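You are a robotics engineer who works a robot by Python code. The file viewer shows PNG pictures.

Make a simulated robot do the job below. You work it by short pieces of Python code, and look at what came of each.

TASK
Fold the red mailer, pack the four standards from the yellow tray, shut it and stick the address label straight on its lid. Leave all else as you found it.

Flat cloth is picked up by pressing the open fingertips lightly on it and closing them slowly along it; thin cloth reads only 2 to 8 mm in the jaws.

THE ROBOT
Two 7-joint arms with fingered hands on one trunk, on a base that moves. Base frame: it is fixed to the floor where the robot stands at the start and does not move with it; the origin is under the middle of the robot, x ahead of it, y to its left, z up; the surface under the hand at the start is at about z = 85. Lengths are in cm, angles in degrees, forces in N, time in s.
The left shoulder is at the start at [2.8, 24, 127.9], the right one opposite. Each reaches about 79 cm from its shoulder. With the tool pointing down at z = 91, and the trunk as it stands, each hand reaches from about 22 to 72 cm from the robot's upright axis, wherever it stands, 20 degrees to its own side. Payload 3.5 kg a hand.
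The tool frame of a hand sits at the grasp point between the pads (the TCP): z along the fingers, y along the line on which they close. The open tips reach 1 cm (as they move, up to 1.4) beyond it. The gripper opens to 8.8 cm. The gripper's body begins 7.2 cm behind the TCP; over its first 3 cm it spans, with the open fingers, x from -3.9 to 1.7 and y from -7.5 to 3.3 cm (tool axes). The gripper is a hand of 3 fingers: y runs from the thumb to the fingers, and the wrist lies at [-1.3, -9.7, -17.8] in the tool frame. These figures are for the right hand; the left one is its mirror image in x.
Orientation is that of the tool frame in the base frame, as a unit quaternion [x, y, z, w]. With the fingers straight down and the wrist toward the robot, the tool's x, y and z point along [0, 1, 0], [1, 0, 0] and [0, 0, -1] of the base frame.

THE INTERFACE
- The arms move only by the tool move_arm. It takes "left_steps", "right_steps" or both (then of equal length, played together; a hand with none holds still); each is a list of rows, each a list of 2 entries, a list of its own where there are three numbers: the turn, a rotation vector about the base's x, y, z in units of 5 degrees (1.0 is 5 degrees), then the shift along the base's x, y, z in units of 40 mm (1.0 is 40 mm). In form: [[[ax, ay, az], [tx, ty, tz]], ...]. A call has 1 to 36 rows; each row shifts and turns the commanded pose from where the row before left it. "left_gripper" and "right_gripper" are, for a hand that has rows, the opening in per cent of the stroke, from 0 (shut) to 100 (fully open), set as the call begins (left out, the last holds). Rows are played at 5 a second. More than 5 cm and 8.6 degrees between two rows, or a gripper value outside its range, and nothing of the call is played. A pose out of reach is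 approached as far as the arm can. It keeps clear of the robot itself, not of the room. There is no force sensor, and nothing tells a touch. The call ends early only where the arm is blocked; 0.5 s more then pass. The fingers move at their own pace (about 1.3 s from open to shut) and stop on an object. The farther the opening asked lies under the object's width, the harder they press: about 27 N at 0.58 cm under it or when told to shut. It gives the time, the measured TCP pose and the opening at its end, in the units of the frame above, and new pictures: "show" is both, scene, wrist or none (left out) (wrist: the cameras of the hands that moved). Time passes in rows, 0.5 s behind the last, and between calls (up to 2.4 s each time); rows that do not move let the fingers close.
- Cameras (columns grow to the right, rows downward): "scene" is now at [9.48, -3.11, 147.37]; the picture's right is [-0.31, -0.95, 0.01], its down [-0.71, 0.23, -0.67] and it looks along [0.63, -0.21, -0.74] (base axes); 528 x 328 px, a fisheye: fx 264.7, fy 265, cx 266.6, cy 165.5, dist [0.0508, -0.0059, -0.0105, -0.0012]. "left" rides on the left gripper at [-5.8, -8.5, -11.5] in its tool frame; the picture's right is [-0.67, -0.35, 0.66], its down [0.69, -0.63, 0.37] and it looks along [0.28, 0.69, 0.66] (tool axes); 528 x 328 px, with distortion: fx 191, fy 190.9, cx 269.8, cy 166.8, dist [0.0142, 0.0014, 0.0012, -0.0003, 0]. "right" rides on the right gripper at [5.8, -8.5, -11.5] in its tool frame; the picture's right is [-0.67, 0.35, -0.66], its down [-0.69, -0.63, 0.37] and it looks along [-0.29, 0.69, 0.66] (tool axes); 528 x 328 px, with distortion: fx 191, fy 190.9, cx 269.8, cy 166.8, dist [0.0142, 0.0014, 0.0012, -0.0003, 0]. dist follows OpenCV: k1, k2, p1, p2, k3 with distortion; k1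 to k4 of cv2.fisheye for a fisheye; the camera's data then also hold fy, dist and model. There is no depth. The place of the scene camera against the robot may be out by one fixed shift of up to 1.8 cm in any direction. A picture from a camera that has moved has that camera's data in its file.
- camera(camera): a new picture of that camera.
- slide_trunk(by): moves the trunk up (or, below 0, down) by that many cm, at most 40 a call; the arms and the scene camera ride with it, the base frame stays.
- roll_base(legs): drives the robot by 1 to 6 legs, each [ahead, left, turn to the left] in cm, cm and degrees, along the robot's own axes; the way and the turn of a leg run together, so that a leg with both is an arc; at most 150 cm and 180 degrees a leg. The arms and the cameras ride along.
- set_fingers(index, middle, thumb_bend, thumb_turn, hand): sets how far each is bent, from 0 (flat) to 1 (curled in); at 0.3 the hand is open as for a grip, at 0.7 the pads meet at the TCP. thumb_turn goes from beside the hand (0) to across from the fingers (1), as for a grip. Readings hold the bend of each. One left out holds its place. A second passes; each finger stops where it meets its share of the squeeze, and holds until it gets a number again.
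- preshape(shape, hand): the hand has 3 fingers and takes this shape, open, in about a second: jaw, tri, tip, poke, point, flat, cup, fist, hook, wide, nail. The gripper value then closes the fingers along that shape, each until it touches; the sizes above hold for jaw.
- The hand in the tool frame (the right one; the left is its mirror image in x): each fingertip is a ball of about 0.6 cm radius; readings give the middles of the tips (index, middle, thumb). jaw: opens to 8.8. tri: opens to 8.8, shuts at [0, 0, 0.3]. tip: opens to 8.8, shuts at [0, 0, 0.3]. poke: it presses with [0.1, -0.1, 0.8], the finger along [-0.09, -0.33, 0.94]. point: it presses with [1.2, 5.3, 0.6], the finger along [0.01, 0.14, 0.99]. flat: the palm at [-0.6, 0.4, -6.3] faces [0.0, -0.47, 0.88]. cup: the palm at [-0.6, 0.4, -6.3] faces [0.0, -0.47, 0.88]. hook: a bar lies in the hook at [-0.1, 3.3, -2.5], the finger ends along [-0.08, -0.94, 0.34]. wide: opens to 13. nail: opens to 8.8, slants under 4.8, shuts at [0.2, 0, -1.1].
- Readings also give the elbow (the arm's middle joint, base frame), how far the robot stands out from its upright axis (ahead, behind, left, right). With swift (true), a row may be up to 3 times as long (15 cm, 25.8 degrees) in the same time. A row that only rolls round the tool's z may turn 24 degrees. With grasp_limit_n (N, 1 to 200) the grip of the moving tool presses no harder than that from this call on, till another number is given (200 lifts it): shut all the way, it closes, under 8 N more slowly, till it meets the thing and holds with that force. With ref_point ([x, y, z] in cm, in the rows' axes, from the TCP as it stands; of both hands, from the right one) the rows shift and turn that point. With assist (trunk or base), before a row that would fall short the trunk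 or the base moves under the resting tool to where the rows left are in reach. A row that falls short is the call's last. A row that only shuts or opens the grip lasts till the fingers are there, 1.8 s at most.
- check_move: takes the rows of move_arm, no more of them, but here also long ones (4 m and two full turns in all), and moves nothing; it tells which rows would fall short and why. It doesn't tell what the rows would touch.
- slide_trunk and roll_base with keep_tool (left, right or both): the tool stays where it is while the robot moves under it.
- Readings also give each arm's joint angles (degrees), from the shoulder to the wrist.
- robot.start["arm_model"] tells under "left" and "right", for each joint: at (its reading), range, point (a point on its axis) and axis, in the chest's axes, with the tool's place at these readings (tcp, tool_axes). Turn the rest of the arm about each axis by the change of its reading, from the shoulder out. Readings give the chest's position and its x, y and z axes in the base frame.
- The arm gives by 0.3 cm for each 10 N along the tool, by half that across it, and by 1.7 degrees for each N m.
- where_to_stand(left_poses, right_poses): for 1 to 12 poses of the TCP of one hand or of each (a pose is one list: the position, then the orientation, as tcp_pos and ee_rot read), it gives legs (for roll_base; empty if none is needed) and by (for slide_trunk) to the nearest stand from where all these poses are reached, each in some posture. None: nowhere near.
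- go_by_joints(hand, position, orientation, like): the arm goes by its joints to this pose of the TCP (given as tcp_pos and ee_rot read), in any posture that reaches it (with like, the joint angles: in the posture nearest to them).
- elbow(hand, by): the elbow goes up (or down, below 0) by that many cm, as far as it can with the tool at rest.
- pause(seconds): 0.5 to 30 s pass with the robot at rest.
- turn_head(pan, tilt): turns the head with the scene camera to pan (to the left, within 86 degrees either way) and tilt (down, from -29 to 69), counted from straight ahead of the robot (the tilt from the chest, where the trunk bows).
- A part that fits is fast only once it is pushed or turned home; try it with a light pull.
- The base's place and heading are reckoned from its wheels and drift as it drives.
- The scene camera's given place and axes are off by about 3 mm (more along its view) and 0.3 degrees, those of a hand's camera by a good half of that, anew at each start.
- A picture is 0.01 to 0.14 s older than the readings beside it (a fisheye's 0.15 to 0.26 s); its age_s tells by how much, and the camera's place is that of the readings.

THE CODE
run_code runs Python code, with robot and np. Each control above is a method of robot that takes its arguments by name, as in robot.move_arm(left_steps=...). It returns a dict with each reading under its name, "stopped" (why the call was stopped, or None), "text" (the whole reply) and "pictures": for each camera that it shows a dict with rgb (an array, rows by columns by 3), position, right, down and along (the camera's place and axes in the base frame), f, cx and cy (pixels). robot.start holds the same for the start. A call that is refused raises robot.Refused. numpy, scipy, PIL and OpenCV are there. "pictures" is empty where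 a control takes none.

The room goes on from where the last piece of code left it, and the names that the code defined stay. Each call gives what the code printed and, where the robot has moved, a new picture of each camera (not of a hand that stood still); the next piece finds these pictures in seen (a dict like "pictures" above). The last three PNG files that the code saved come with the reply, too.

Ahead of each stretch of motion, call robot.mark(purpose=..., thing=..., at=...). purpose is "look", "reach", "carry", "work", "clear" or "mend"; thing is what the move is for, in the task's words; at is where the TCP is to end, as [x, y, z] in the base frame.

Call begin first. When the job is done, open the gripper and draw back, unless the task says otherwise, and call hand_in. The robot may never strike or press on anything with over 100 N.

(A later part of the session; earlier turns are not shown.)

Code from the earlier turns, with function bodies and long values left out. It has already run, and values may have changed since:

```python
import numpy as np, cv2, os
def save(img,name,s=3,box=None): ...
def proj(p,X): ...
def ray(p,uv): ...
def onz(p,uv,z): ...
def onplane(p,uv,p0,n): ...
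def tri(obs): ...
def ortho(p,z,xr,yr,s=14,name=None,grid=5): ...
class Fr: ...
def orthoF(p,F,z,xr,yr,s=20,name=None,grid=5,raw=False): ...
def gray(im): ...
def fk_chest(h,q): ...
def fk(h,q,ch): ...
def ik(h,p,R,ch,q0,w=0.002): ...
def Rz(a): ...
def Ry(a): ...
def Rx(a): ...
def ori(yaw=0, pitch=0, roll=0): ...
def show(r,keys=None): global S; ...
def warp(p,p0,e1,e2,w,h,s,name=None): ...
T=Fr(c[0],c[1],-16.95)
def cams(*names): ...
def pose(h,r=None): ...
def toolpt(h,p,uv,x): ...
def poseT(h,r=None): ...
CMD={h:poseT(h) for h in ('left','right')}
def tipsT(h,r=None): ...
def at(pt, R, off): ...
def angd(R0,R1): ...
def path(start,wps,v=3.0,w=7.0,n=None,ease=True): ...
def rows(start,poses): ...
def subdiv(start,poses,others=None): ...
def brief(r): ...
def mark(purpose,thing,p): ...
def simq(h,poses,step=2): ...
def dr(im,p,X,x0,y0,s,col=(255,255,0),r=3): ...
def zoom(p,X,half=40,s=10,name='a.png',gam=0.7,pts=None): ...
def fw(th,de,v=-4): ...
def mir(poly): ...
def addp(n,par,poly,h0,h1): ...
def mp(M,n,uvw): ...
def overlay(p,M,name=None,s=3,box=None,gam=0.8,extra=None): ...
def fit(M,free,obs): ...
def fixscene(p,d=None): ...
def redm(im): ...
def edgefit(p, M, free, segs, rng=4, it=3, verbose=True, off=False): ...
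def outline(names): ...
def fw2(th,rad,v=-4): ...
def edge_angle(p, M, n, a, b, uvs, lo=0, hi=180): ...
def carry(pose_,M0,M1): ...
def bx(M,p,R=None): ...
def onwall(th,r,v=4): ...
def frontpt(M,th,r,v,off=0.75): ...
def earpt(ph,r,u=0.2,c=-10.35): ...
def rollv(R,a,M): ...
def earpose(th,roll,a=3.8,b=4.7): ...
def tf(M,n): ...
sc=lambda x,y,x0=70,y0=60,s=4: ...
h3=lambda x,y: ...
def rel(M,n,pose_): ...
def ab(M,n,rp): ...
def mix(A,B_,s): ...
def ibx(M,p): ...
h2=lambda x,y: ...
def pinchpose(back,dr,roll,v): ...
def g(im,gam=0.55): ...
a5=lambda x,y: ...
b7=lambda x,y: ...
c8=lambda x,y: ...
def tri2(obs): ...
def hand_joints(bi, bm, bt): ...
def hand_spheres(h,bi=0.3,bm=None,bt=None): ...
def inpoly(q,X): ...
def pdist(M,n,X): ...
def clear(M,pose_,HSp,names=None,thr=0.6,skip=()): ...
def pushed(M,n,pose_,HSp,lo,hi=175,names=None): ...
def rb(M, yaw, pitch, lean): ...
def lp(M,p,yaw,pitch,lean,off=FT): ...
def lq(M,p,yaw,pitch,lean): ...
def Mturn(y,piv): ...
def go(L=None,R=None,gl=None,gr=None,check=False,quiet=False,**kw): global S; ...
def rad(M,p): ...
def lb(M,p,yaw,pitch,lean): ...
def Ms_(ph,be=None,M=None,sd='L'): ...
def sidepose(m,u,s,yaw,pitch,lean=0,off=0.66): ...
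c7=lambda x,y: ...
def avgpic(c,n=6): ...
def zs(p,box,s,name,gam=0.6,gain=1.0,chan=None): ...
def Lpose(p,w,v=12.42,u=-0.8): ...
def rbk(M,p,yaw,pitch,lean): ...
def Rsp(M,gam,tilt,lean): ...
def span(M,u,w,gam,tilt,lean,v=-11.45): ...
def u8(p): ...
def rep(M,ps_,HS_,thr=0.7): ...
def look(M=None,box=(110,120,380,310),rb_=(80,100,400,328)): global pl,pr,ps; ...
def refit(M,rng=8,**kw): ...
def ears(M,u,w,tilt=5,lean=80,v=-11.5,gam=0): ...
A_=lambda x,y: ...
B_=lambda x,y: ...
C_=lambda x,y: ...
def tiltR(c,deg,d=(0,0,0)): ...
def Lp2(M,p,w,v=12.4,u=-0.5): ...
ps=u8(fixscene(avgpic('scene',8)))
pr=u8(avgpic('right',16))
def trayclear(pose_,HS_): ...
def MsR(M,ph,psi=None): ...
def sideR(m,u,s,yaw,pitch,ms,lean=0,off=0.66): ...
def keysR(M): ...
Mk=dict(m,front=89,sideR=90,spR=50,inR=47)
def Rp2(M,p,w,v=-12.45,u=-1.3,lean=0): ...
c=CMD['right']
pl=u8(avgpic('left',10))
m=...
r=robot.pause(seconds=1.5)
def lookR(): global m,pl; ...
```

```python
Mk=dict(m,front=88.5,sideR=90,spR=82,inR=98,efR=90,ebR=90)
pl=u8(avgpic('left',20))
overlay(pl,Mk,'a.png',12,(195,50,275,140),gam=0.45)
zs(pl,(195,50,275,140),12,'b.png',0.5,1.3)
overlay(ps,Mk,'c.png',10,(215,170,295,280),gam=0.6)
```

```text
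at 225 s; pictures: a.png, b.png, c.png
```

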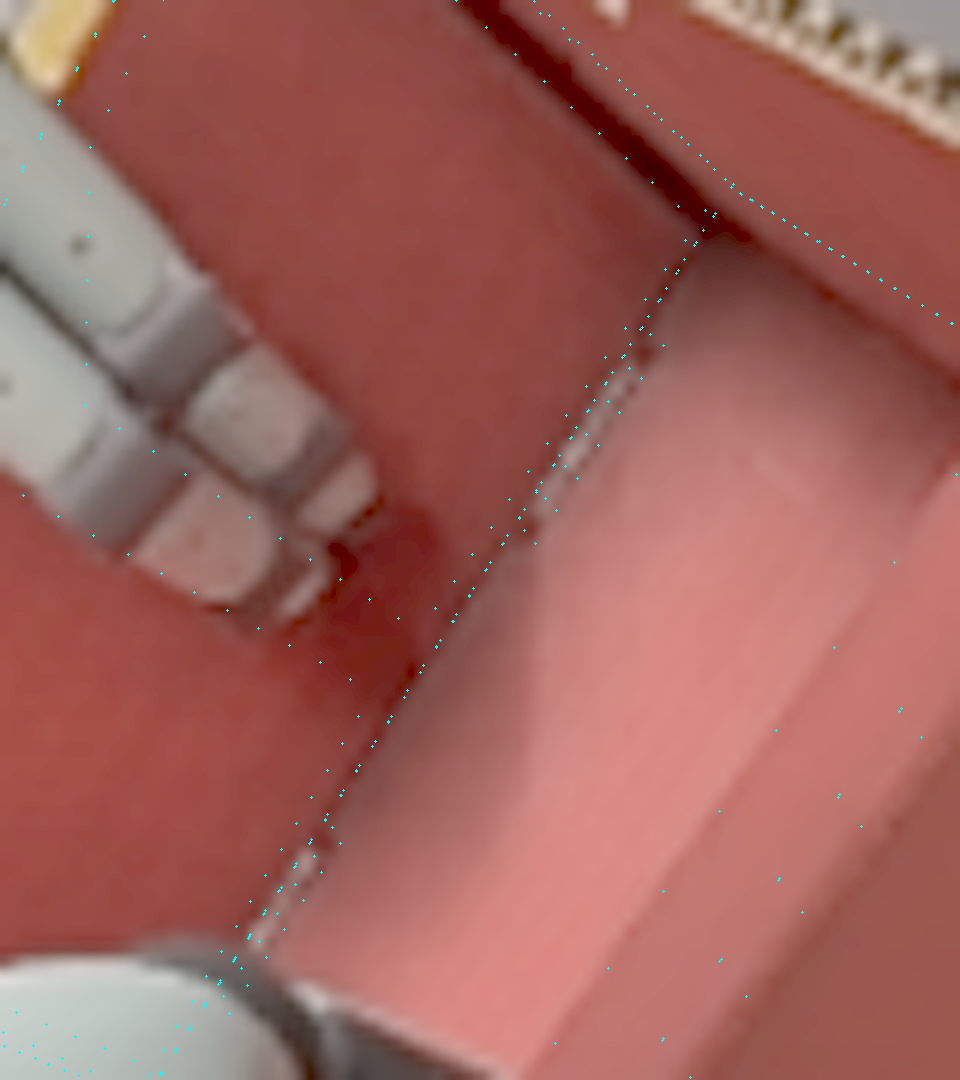

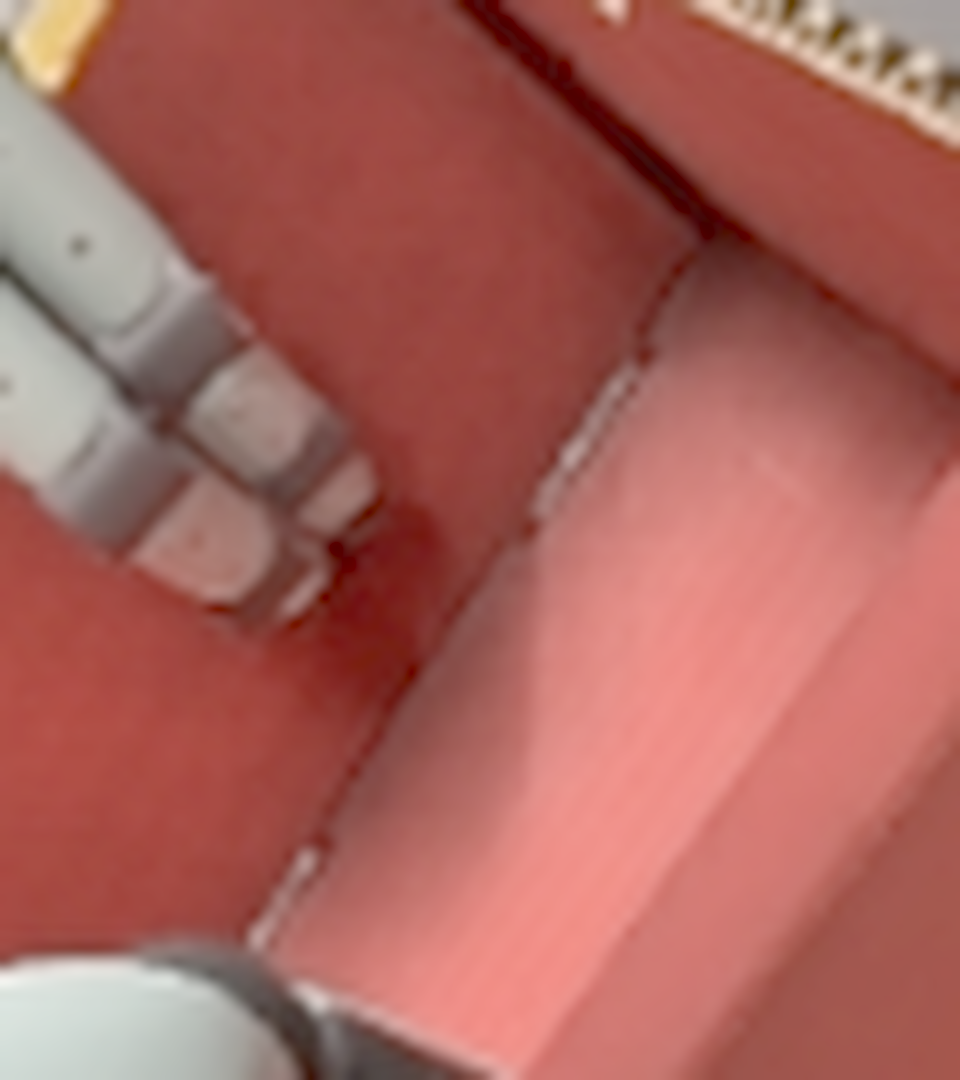

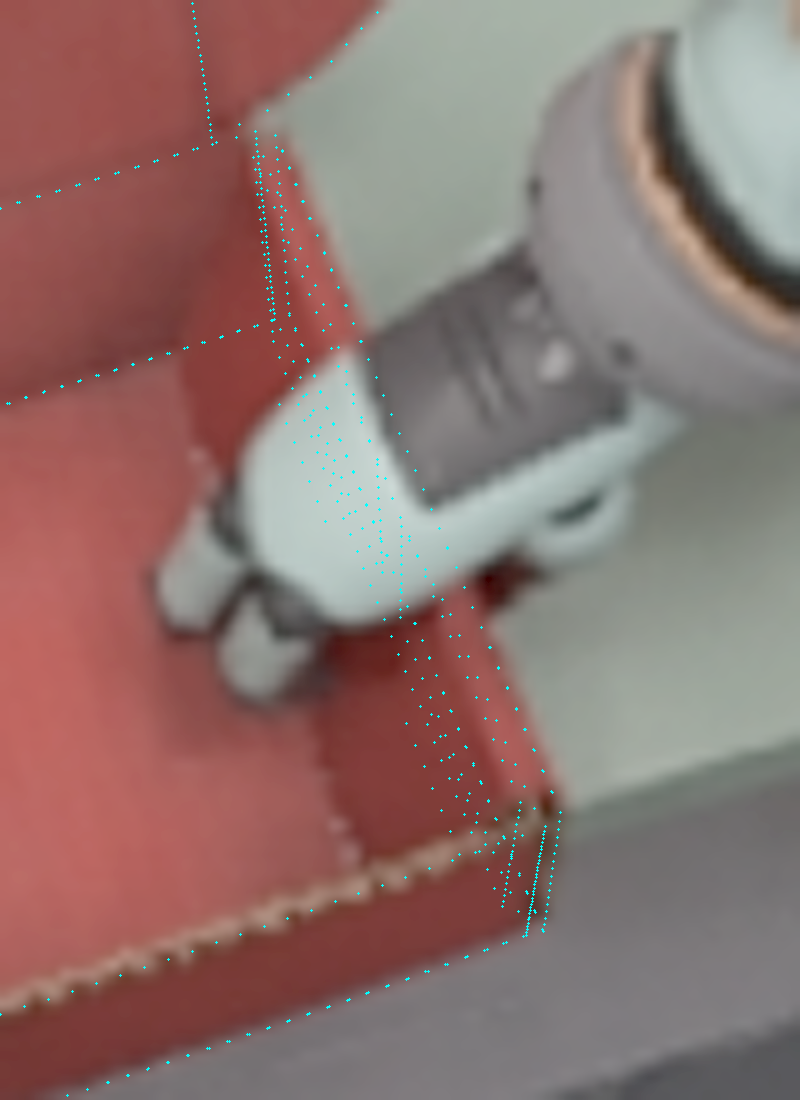

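```python
r=robot.pause(seconds=0.5); S=r; brief(r); print(r['right_fingertips'])
look(); pl=u8(avgpic('left',16)); pr=u8(avgpic('right',10))
m=edgefit(ps,dict(Mk),['u','v','yaw','back','lid'],outline(['tuck','flL','flR'])+[('base',(-7.5,-11),(-7.5,11))],rng=8,it=5); Mk=dict(m)
print([ibx(m,t).round(2) for t in tipsT('right')])
overlay(ps,Mk,'a.png',10,(215,170,295,280),gam=0.6)
zs(pl,(195,50,275,140),12,'b.png',0.5,1.3)
q=proj(pr,T.w(mp(Mk,'spR',(-7.15,-18.75,-0.11)))).round().astype(int)
zs(pr,(q[0]-25,q[1]-20,q[0]+25,q[1]+20),22,'c.png',0.7,1.3)
for be in (50,60,70,80,90):
    mm=dict(Mk,spR=be,inR=180-be)
    a=proj(pr,T.w(mp(mm,'spR',(-7.15,-18.75,-0.11)))); b=proj(pr,T.w(mp(mm,'spR',(-7.15,-19.35,-0.11)))); print(be,((b-a)*22).round())
```

```text
t 225.8 stopped: None
left tcp [-11.9   13.24   1.09] err [-0.17 -0.28  0.64] ang 1.0 gap 8.71 q [ 22.  46. -28. 126.  97. -89. -12.]
    tips [[-12.32, 8.2, 0.97], [-10.91, 8.63, 0.84], [-11.96, 18.25, 0.88]] bend [0.3, 0.33, 0.3, 0.97]
right tcp [-12.09  -8.72   3.05] err [-0.25  0.08  0.15] ang 0.4 gap 0.99 q [ 31.  46. -37. 129.  92. -85.  -7.]
    tips [[-12.53, -7.91, 2.82], [-11.13, -7.77, 2.94], [-11.96, -9.54, 3.06]] bend [0.7, 0.68, 0.64, 1.0]
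[[0.4, 0.84, 0.18], [-1.0, 0.87, 0.26], [-0.07, -0.83, -0.01]]
{'u': -11.47, 'v': 2.69, 'yaw': 3.45, 'back': 86.29, 'lid': -3.74} n 132 rms 0.50 [0. 0. 0.]
[array([ -1.69, -10.52,   2.82]), array([ -0.3 , -10.47,   2.94]), array([ -1.23, -12.18,   3.06])]
50 [ 187. -150.]
60 [ 172. -146.]
70 [ 152. -137.]
80 [ 128. -124.]
90 [ 101. -107.]
at 226 s; pictures: scene, right, a.png, b.png, c.png
```

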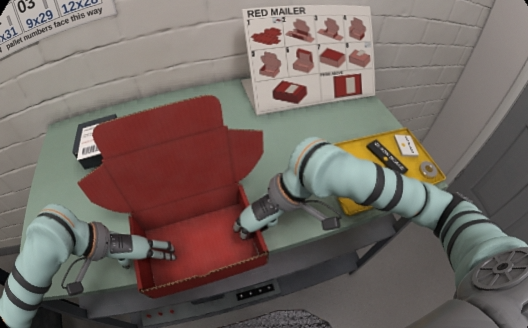

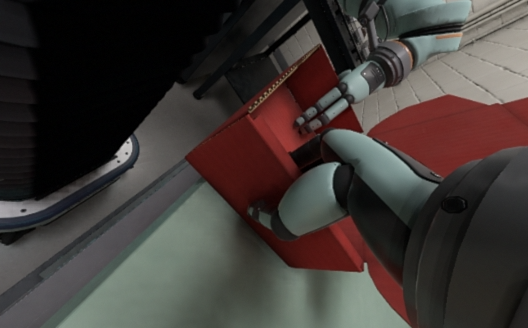

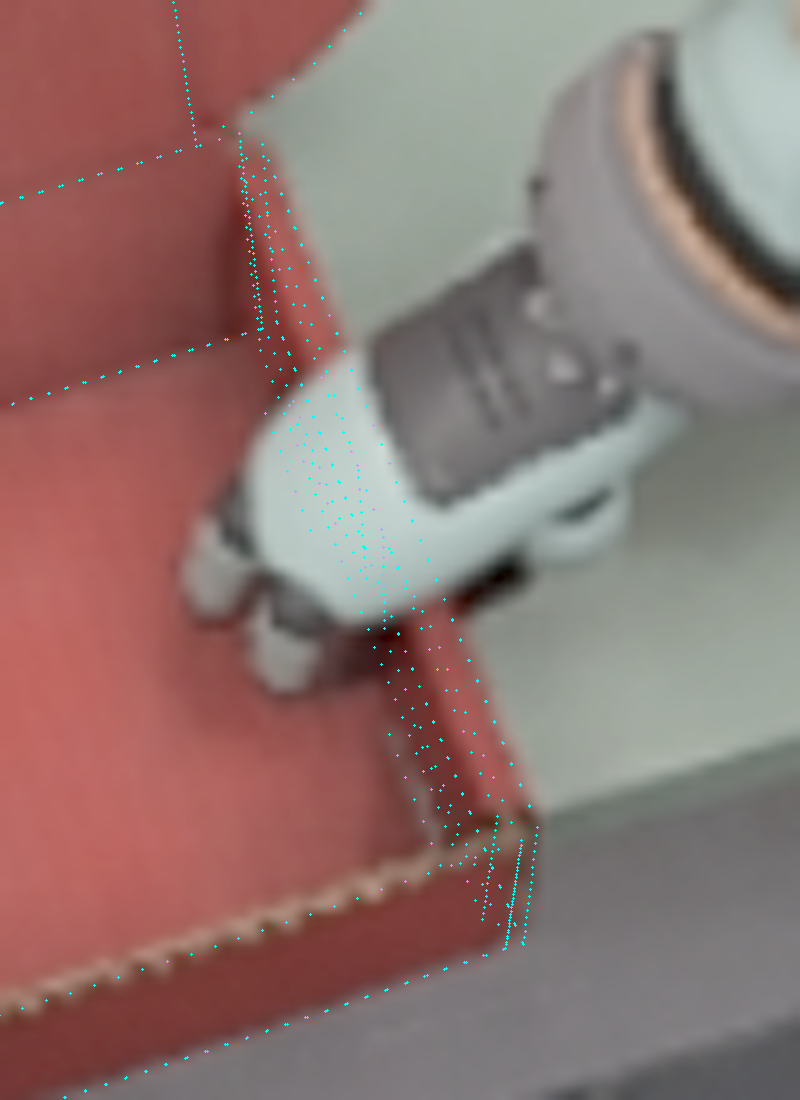

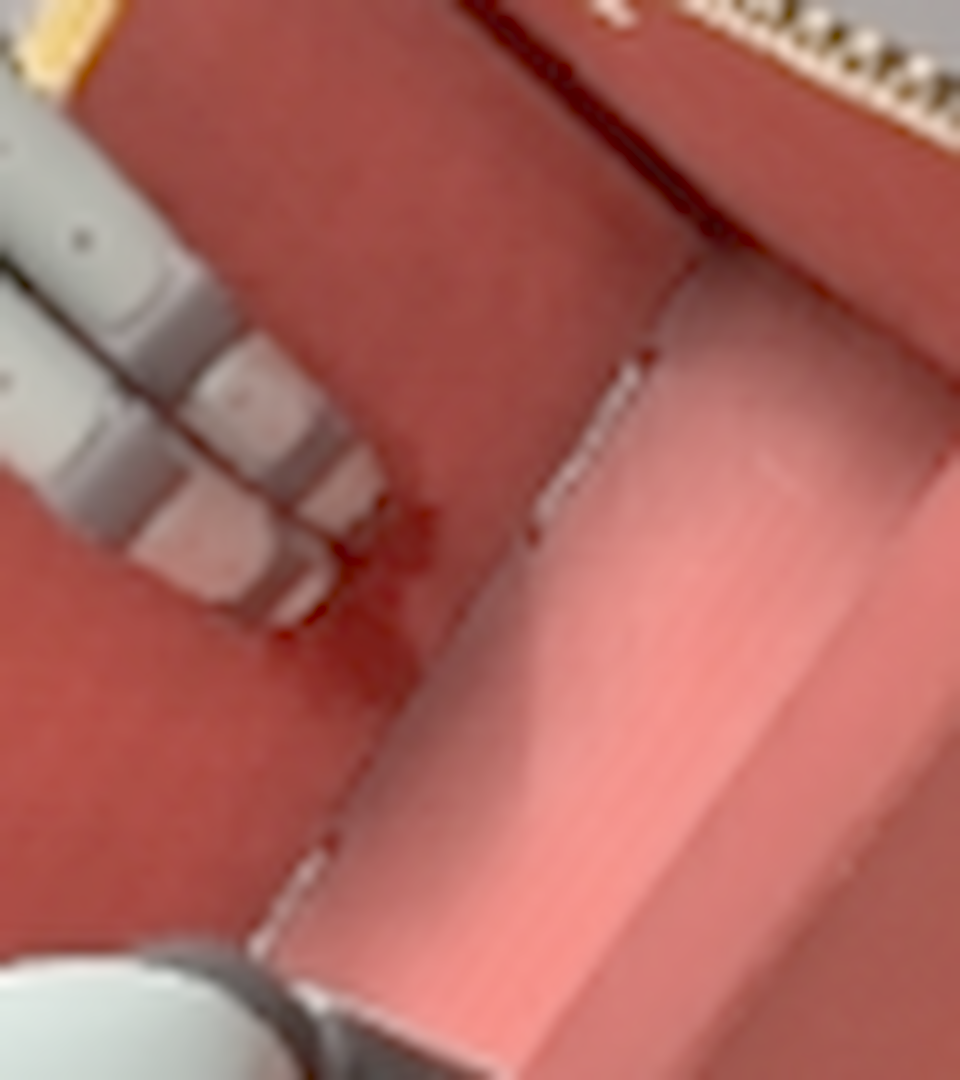

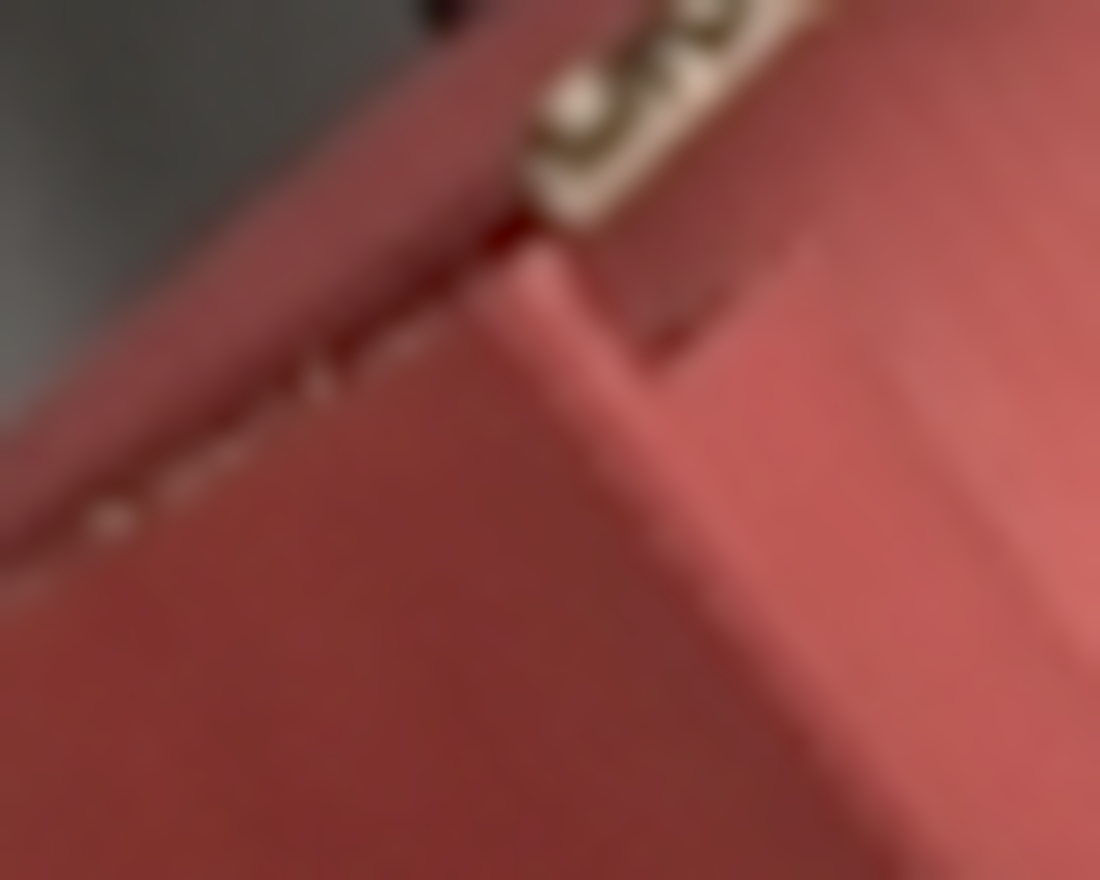

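```python
Mk.update(spR=60,inR=120)
c=CMD['right']; Rn=rb(Mk,90,7,14)
A=(bx(Mk,(-0.7,-11.38,2.0)),Rn); B=(bx(Mk,(-0.5,-11.3,0.45)),Rn)
PR=path(c,[A,B],v=0.35,w=3)
rc=go(R=PR,check=True)
mark('work','red mailer: press the right tabs into their slots',B[0])
r=go(R=PR+[B],grasp_limit_n=10); print(r['right_fingertips'])
def lookSp():
    global pl,pr,m,Mk
    look(); pl=u8(avgpic('left',16)); pr=u8(avgpic('right',10))
    m=edgefit(ps,dict(Mk),['u','v','yaw','back','lid'],outline(['tuck','flL','flR'])+[('base',(-7.5,-11),(-7.5,11))],rng=8,it=5); Mk=dict(m)
    print([ibx(m,t).round(2) for t in tipsT('right')])
    zs(pl,(195,50,275,140),12,'b.png',0.5,1.3)
    q=proj(pr,T.w(mp(Mk,'spR',(-7.15,-18.75,-0.11)))).round().astype(int)
    zs(pr,(q[0]-25,q[1]-20,q[0]+25,q[1]+20),22,'c.png',0.7,1.3)
    for be in (50,60,70,80,90):
        mm=dict(Mk,spR=be,inR=180-be)
        a=proj(pr,T.w(mp(mm,'spR',(-7.15,-18.75,-0.11)))); b=proj(pr,T.w(mp(mm,'spR',(-7.15,-19.35,-0.11)))); print(be,((b-a)*22).round())
lookSp()
```

```text
right 9 rows; max step 0.4 cm 2.7 deg
every row is in reach
right fingertips at the last pose, as now bent (base frame): [[39.4, -36.2, 85.5], [40.7, -36.5, 85.7], [39.4, -37.9, 85.6]]
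t 228.3 stopped: None
left tcp [-11.82  13.4    1.2 ] err [-0.1  -0.12  0.75] ang 0.9 gap 8.82 q [ 22.  46. -28. 126.  96. -89. -12.]
    tips [[-12.24, 8.35, 1.08], [-10.75, 8.36, 0.96], [-11.89, 18.41, 0.99]] bend [0.3, 0.3, 0.3, 0.97]
right tcp [-11.56  -8.6    1.33] err [-0.27  0.02  0.88] ang 0.5 gap 0.94 q [ 22.  44. -33. 128.  87. -77. -22.]
    tips [[-12.07, -7.8, 1.08], [-10.57, -7.81, 1.26], [-11.24, -9.46, 1.03]] bend [0.7, 0.69, 0.65, 1.0]
[[0.52, 0.8, 0.23], [-0.98, 0.69, 0.4], [-0.19, -0.91, 0.25]]
{'u': -11.36, 'v': 2.68, 'yaw': 3.82, 'back': 86.4, 'lid': -3.79} n 132 rms 0.50 [0. 0. 0.]
[array([ -1.41, -10.41,   1.08]), array([  0.09, -10.52,   1.26]), array([ -0.69, -12.12,   1.03])]
50 [ 192. -145.]
60 [ 160. -135.]
70 [ 123. -122.]
80 [  84. -106.]
90 [ 43. -86.]
at 228 s; pictures: scene, right, b.png, c.png
```

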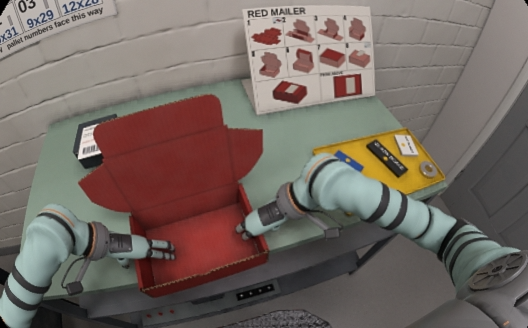

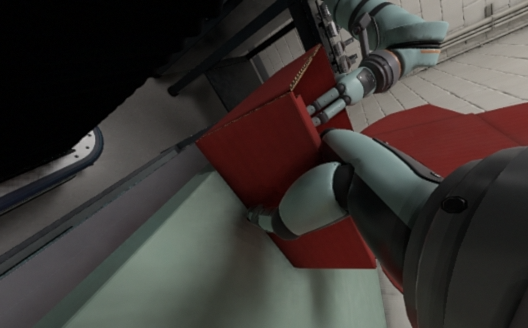

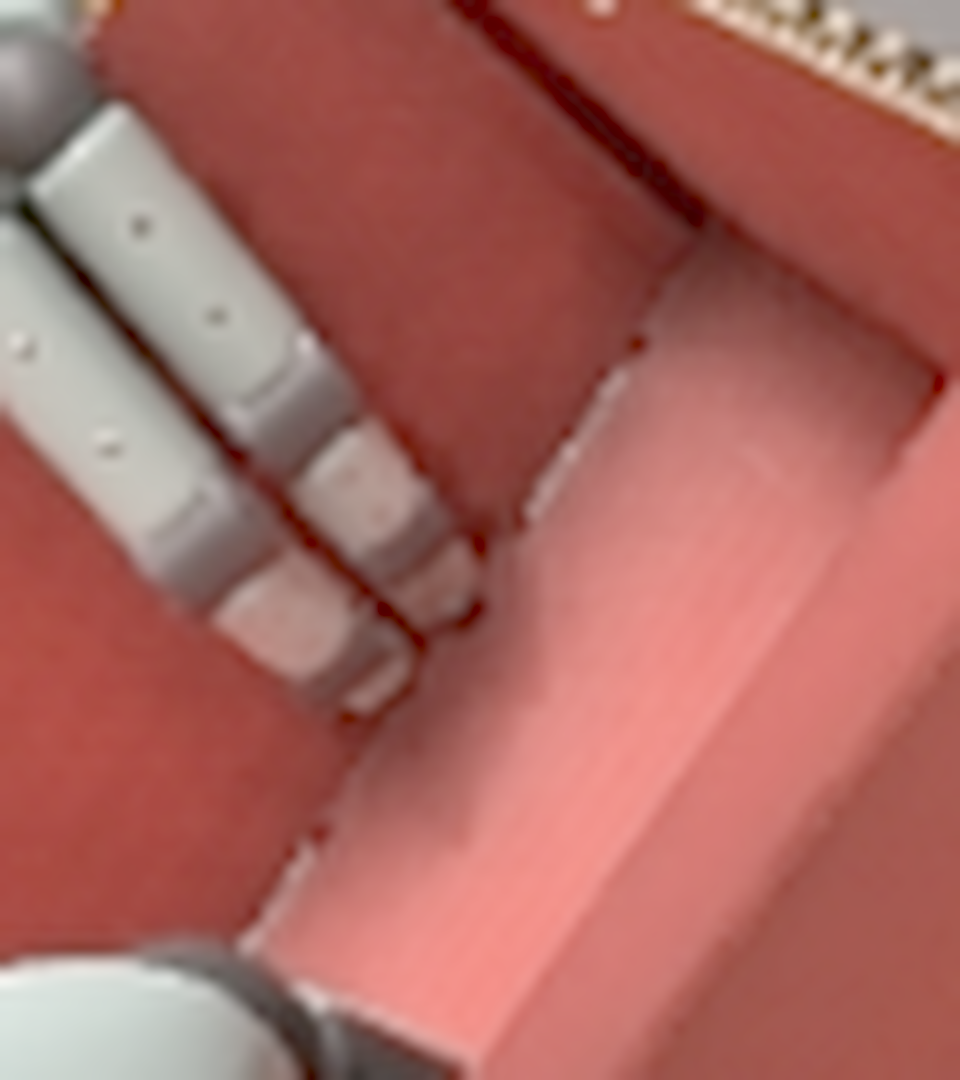

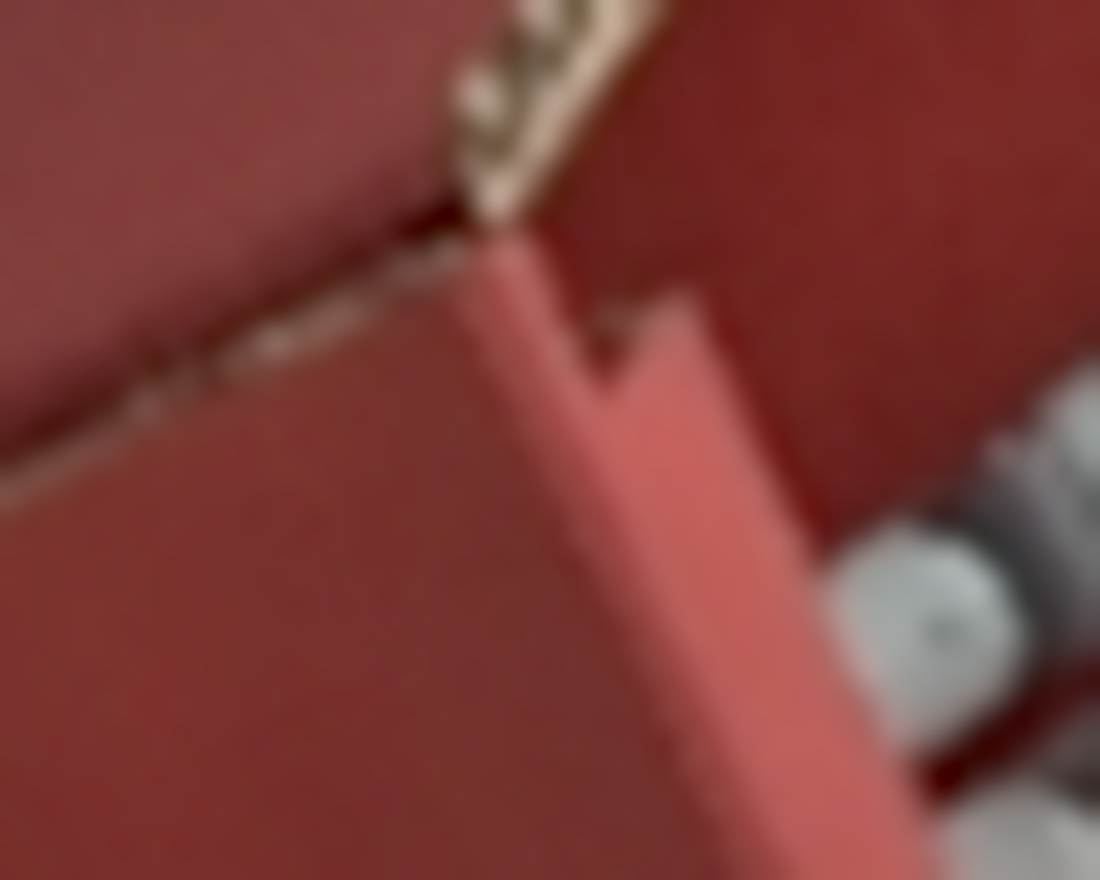

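```python
Mk.update(spR=80,inR=100)
c=CMD['right']; Bp=(c[0]+np.array([0,0,-0.3]),c[1]); Be=(c[0]+np.array([0,0,0.72]),c[1])
l0=CMD['left']; l1=(bx(Mk,(0,11.45,2.6)),rb(Mk,-90,0,8))
Mn=dict(Mk,u=3.0,v=0.3,yaw=0)
def carry(q,M0,M1): return (bx(M1,ibx(M0,q[0])),Rz(M1['yaw']-M0['yaw'])@q[1])
Ms=[dict(Mk,**{k:Mk[k]+(Mn[k]-Mk[k])*t for k in ('u','v','yaw')}) for t in (lambda t:t-0.5*np.sin(2*np.pi*t)/(2*np.pi))(np.arange(1,11)/10)]
PLc=[carry(l1,Mk,M) for M in Ms]; PRc=[carry(Be,Mk,M) for M in Ms]
PL1=path(l0,[l1],n=4); PR1=[Bp,Bp,Bp,Bp]
rc=go(L=PL1+PLc,R=PR1+PRc,check=True)
simq('left',PL1+PLc,7); simq('right',PR1+PRc,7)
print([ (j['range']) for j in robot.start['arm_model']['left']['joints']] if 'joints' in robot.start['arm_model']['left'] else robot.start['arm_model']['left'].keys())
```

```text
left 14 rows; max step 2.2 cm 1.6 deg
right 14 rows; max step 2.0 cm 0.6 deg
every row is in reach
left fingertips at the last pose, as now bent (base frame): [[57.4, -26.4, 87.6], [58.7, -27.0, 87.6], [60.7, -17.0, 87.7]]
right fingertips at the last pose, as now bent (base frame): [[51.7, -42.4, 86.2], [53.1, -42.9, 86.3], [51.8, -44.3, 86.1]]
6 [ 26.  45. -28. 124.  94. -90. -10.] err 0.00 elbow [-29.  44.  12.] wrist [-10.  23.  20.]
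13 [ 43.  35. -29.  94. 100. -92. -24.] err 0.00 elbow [-21.  38.  14.] wrist [ 2. 21. 20.]
6 [ 25.  43. -31. 121.  90. -76. -26.] err 0.00 elbow [-29. -42.  11.] wrist [-10. -21.  17.]
13 [ 36.  39. -29.  98.  99. -77. -37.] err 0.00 elbow [-24. -39.  13.] wrist [ -1. -23.  17.]
dict_keys(['at', 'range', 'point', 'axis', 'slides', 'tcp', 'tool_axes'])
at 228 s; pictures: scene
```

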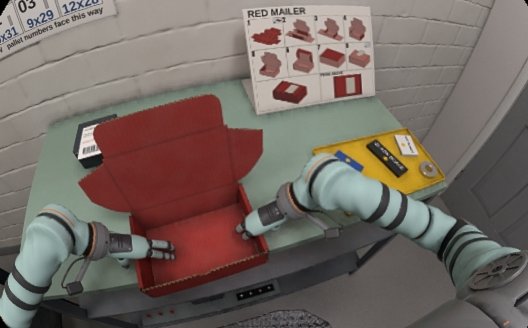

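```python
mark('work','red mailer: press the right tabs home, take the left wall',Bp[0])
r=go(L=path(l0,[(l0[0]+np.array([0,0,1.3]),l0[1])],n=2),R=[Bp,Bp]); print(r['right_fingertips'])
r=go(L=path(CMD['left'],[l1],n=3)+[l1]*3,R=[Bp]+path(Bp,[Be],n=3)+[Be]*2,gl=0,grasp_limit_n=10); print(r['left_fingertips'],r['right_fingertips'])
if r['left_finger_gap']<1.5:
    mark('carry','red mailer: set it back from the table edge',PRc[-1][0])
    r=go(L=PLc,R=PRc)
    Mk=dict(Mn)
look()
m=edgefit(ps,dict(Mk),['u','v','yaw','back','lid'],outline(['tuck','flL','flR'])+[('base',(-7.5,-11),(-7.5,11))],rng=8,it=5)
overlay(ps,m,'a.png',4,(80,40,380,290))
zs(pl,(100,0,420,300),3,'b.png',0.6); zs(pr,(100,0,420,300),3,'c.png',0.6)
```

```text
t 229.2 stopped: None
left tcp [-11.75  13.47   1.94] err [-0.02 -0.05  0.19] ang 0.2 gap 8.82 q [ 24.  47. -29. 126.  98. -90.  -9.]
    tips [[-12.16, 8.42, 1.74], [-10.68, 8.43, 1.62], [-11.82, 18.47, 1.81]] bend [0.3, 0.29, 0.29, 0.97]
right tcp [-11.54  -8.56   1.31] err [-0.26  0.05  1.16] ang 0.4 gap 0.95 q [ 21.  44. -33. 128.  87. -76. -22.]
    tips [[-12.09, -7.9, 1.1], [-10.59, -7.68, 1.17], [-11.32, -9.63, 1.17]] bend [0.7, 0.69, 0.64, 1.0]
[[0.54, 0.67, 0.17], [-0.94, 0.78, 0.48], [-0.13, -1.09, 0.04]]
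t 231.6 stopped: None
left tcp [-12.03  14.07   2.93] err [ 0.09 -0.04  0.33] ang 0.3 gap 2.75 q [ 21.  48. -26. 132.  92. -89.  -7.]
    tips [[-12.35, 12.23, 2.47], [-10.97, 12.37, 2.71], [-12.26, 16.33, 2.61]] bend [0.59, 0.59, 0.54, 1.0]
right tcp [-11.4   -8.81   1.43] err [-0.11 -0.2   0.26] ang 0.2 gap 0.89 q [ 22.  44. -33. 128.  87. -76. -22.]
    tips [[-11.94, -8.16, 1.22], [-10.44, -7.92, 1.28], [-11.17, -9.88, 1.29]] bend [0.7, 0.68, 0.64, 1.0]
[[-0.49, 1.81, 0.4], [0.91, 1.76, 0.35], [-0.12, -2.27, 0.31]] [[0.54, 0.67, 0.17], [-0.94, 0.78, 0.48], [-0.13, -1.09, 0.04]]
{'u': -11.67, 'v': 2.51, 'yaw': 5.81, 'back': 86.33, 'lid': -4.02} n 132 rms 0.54 [0. 0. 0.]
at 232 s; pictures: scene, left, a.png, b.png, c.png
```

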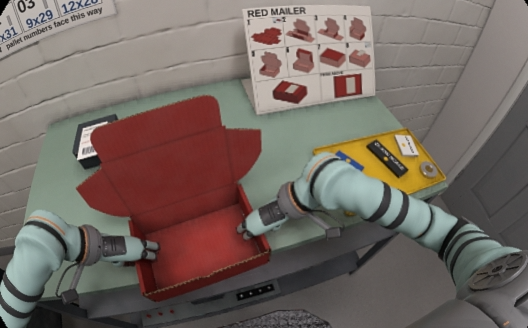

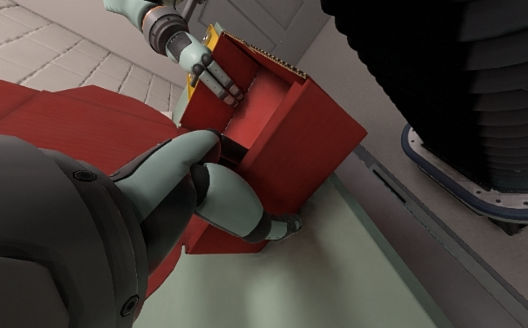

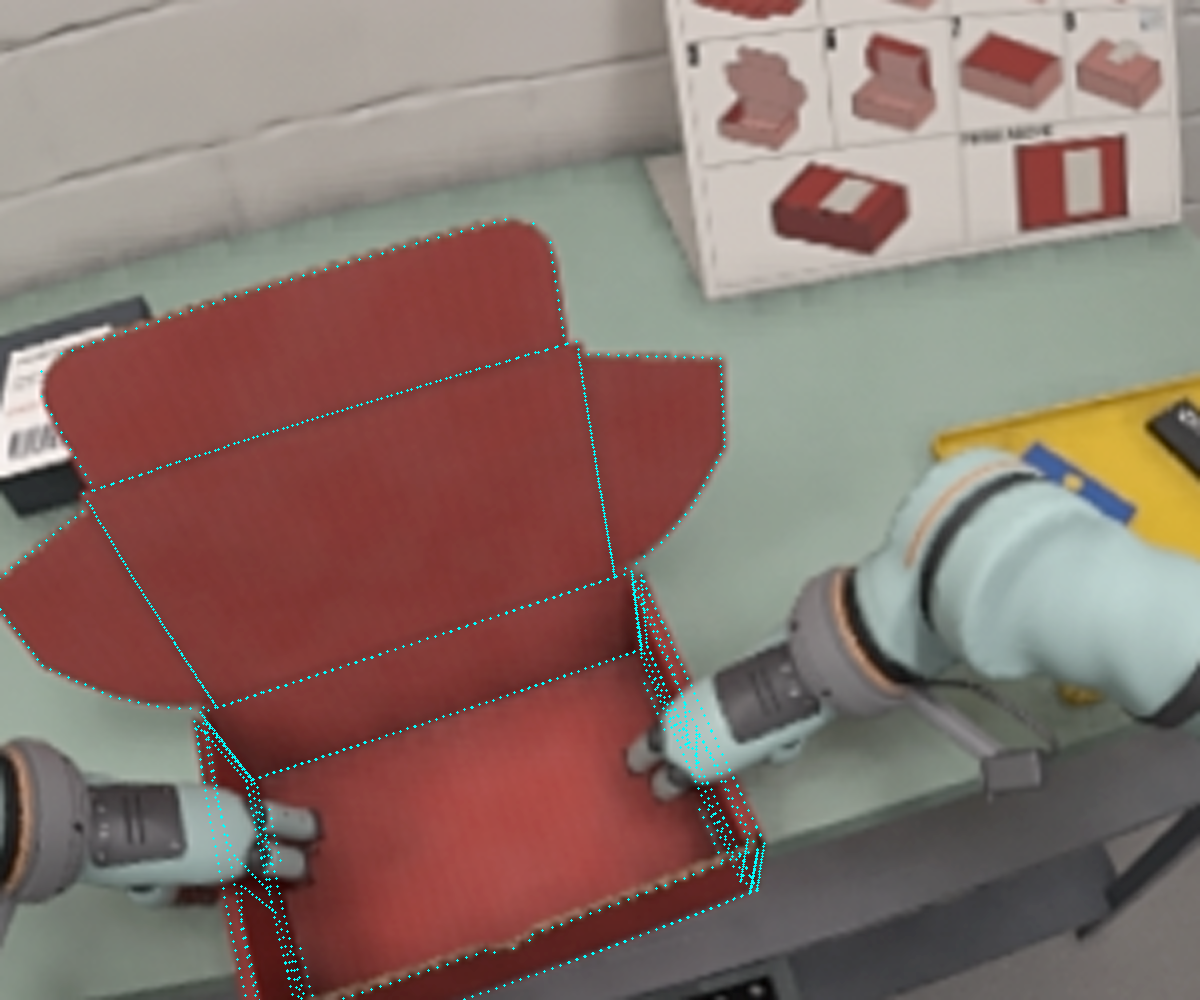

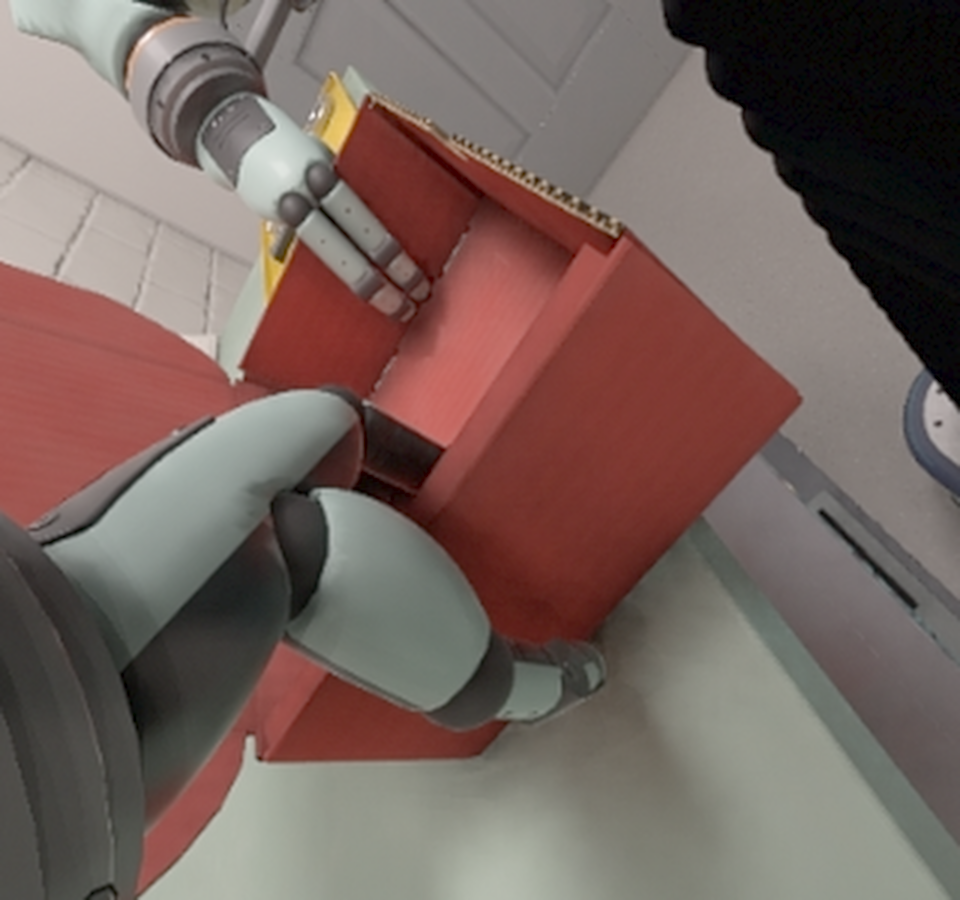

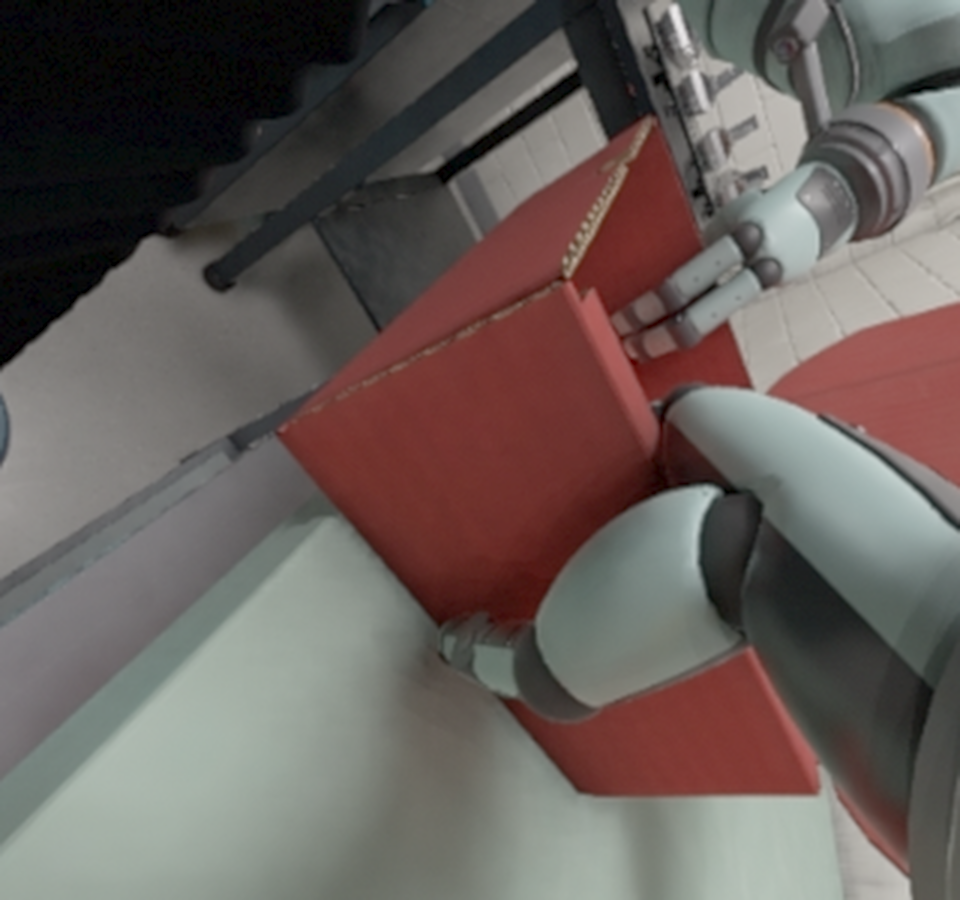

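```python
Mk=dict(m)
Ms=[dict(Mk,**{k:Mk[k]+(Mn[k]-Mk[k])*t for k in ('u','v','yaw')}) for t in (lambda t:t-0.5*np.sin(2*np.pi*t)/(2*np.pi))(np.arange(1,11)/10)]
l1=CMD['left']; r1=CMD['right']
PLc=[l1]*4+[carry(l1,Mk,M) for M in Ms]; PRc=[r1]*4+[carry(r1,Mk,M) for M in Ms]
mark('carry','red mailer: set it back from the table edge',PRc[-1][0])
r=go(L=PLc,R=PRc); print(r['left_fingertips'],r['right_fingertips'])
Mk=dict(Mn)
look()
m=edgefit(ps,dict(Mk),['u','v','yaw','back','lid'],outline(['tuck','flL','flR'])+[('base',(-7.5,-11),(-7.5,11))],rng=8,it=5)
overlay(ps,m,'a.png',4,(80,40,380,290))
zs(pl,(100,0,420,300),3,'b.png',0.6); zs(pr,(100,0,420,300),3,'c.png',0.6)
```

```text
t 235.1 stopped: None
left tcp [ 3.66 11.82  2.94] err [-0.06 -0.06  0.34] ang 0.5 gap 0.63 q [ 44.  36. -30.  93. 103. -93. -26.]
    tips [[3.06, 10.74, 2.57], [4.63, 10.71, 2.71], [3.73, 12.35, 2.79]] bend [0.66, 0.65, 0.7, 1.0]
right tcp [  2.21 -10.83   1.35] err [-0.04 -0.02  0.18] ang 0.4 gap 0.68 q [ 36.  39. -30. 101.  96. -76. -33.]
    tips [[1.89, -10.12, 1.23], [3.32, -10.07, 1.26], [2.33, -11.96, 1.08]] bend [0.7, 0.68, 0.65, 1.0]
[[-0.61, 1.1, 0.29], [0.97, 1.07, 0.36], [0.03, -0.54, 0.16]] [[0.37, 0.69, 0.12], [-1.02, 0.75, 0.44], [-0.09, -1.15, 0.16]]
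{'u': 3.12, 'v': 0.37, 'yaw': 0.75, 'back': 88.8, 'lid': -6.98} n 132 rms 0.48 [0. 0. 0.]
at 235 s; pictures: scene, right, left, a.png, b.png, c.png
```

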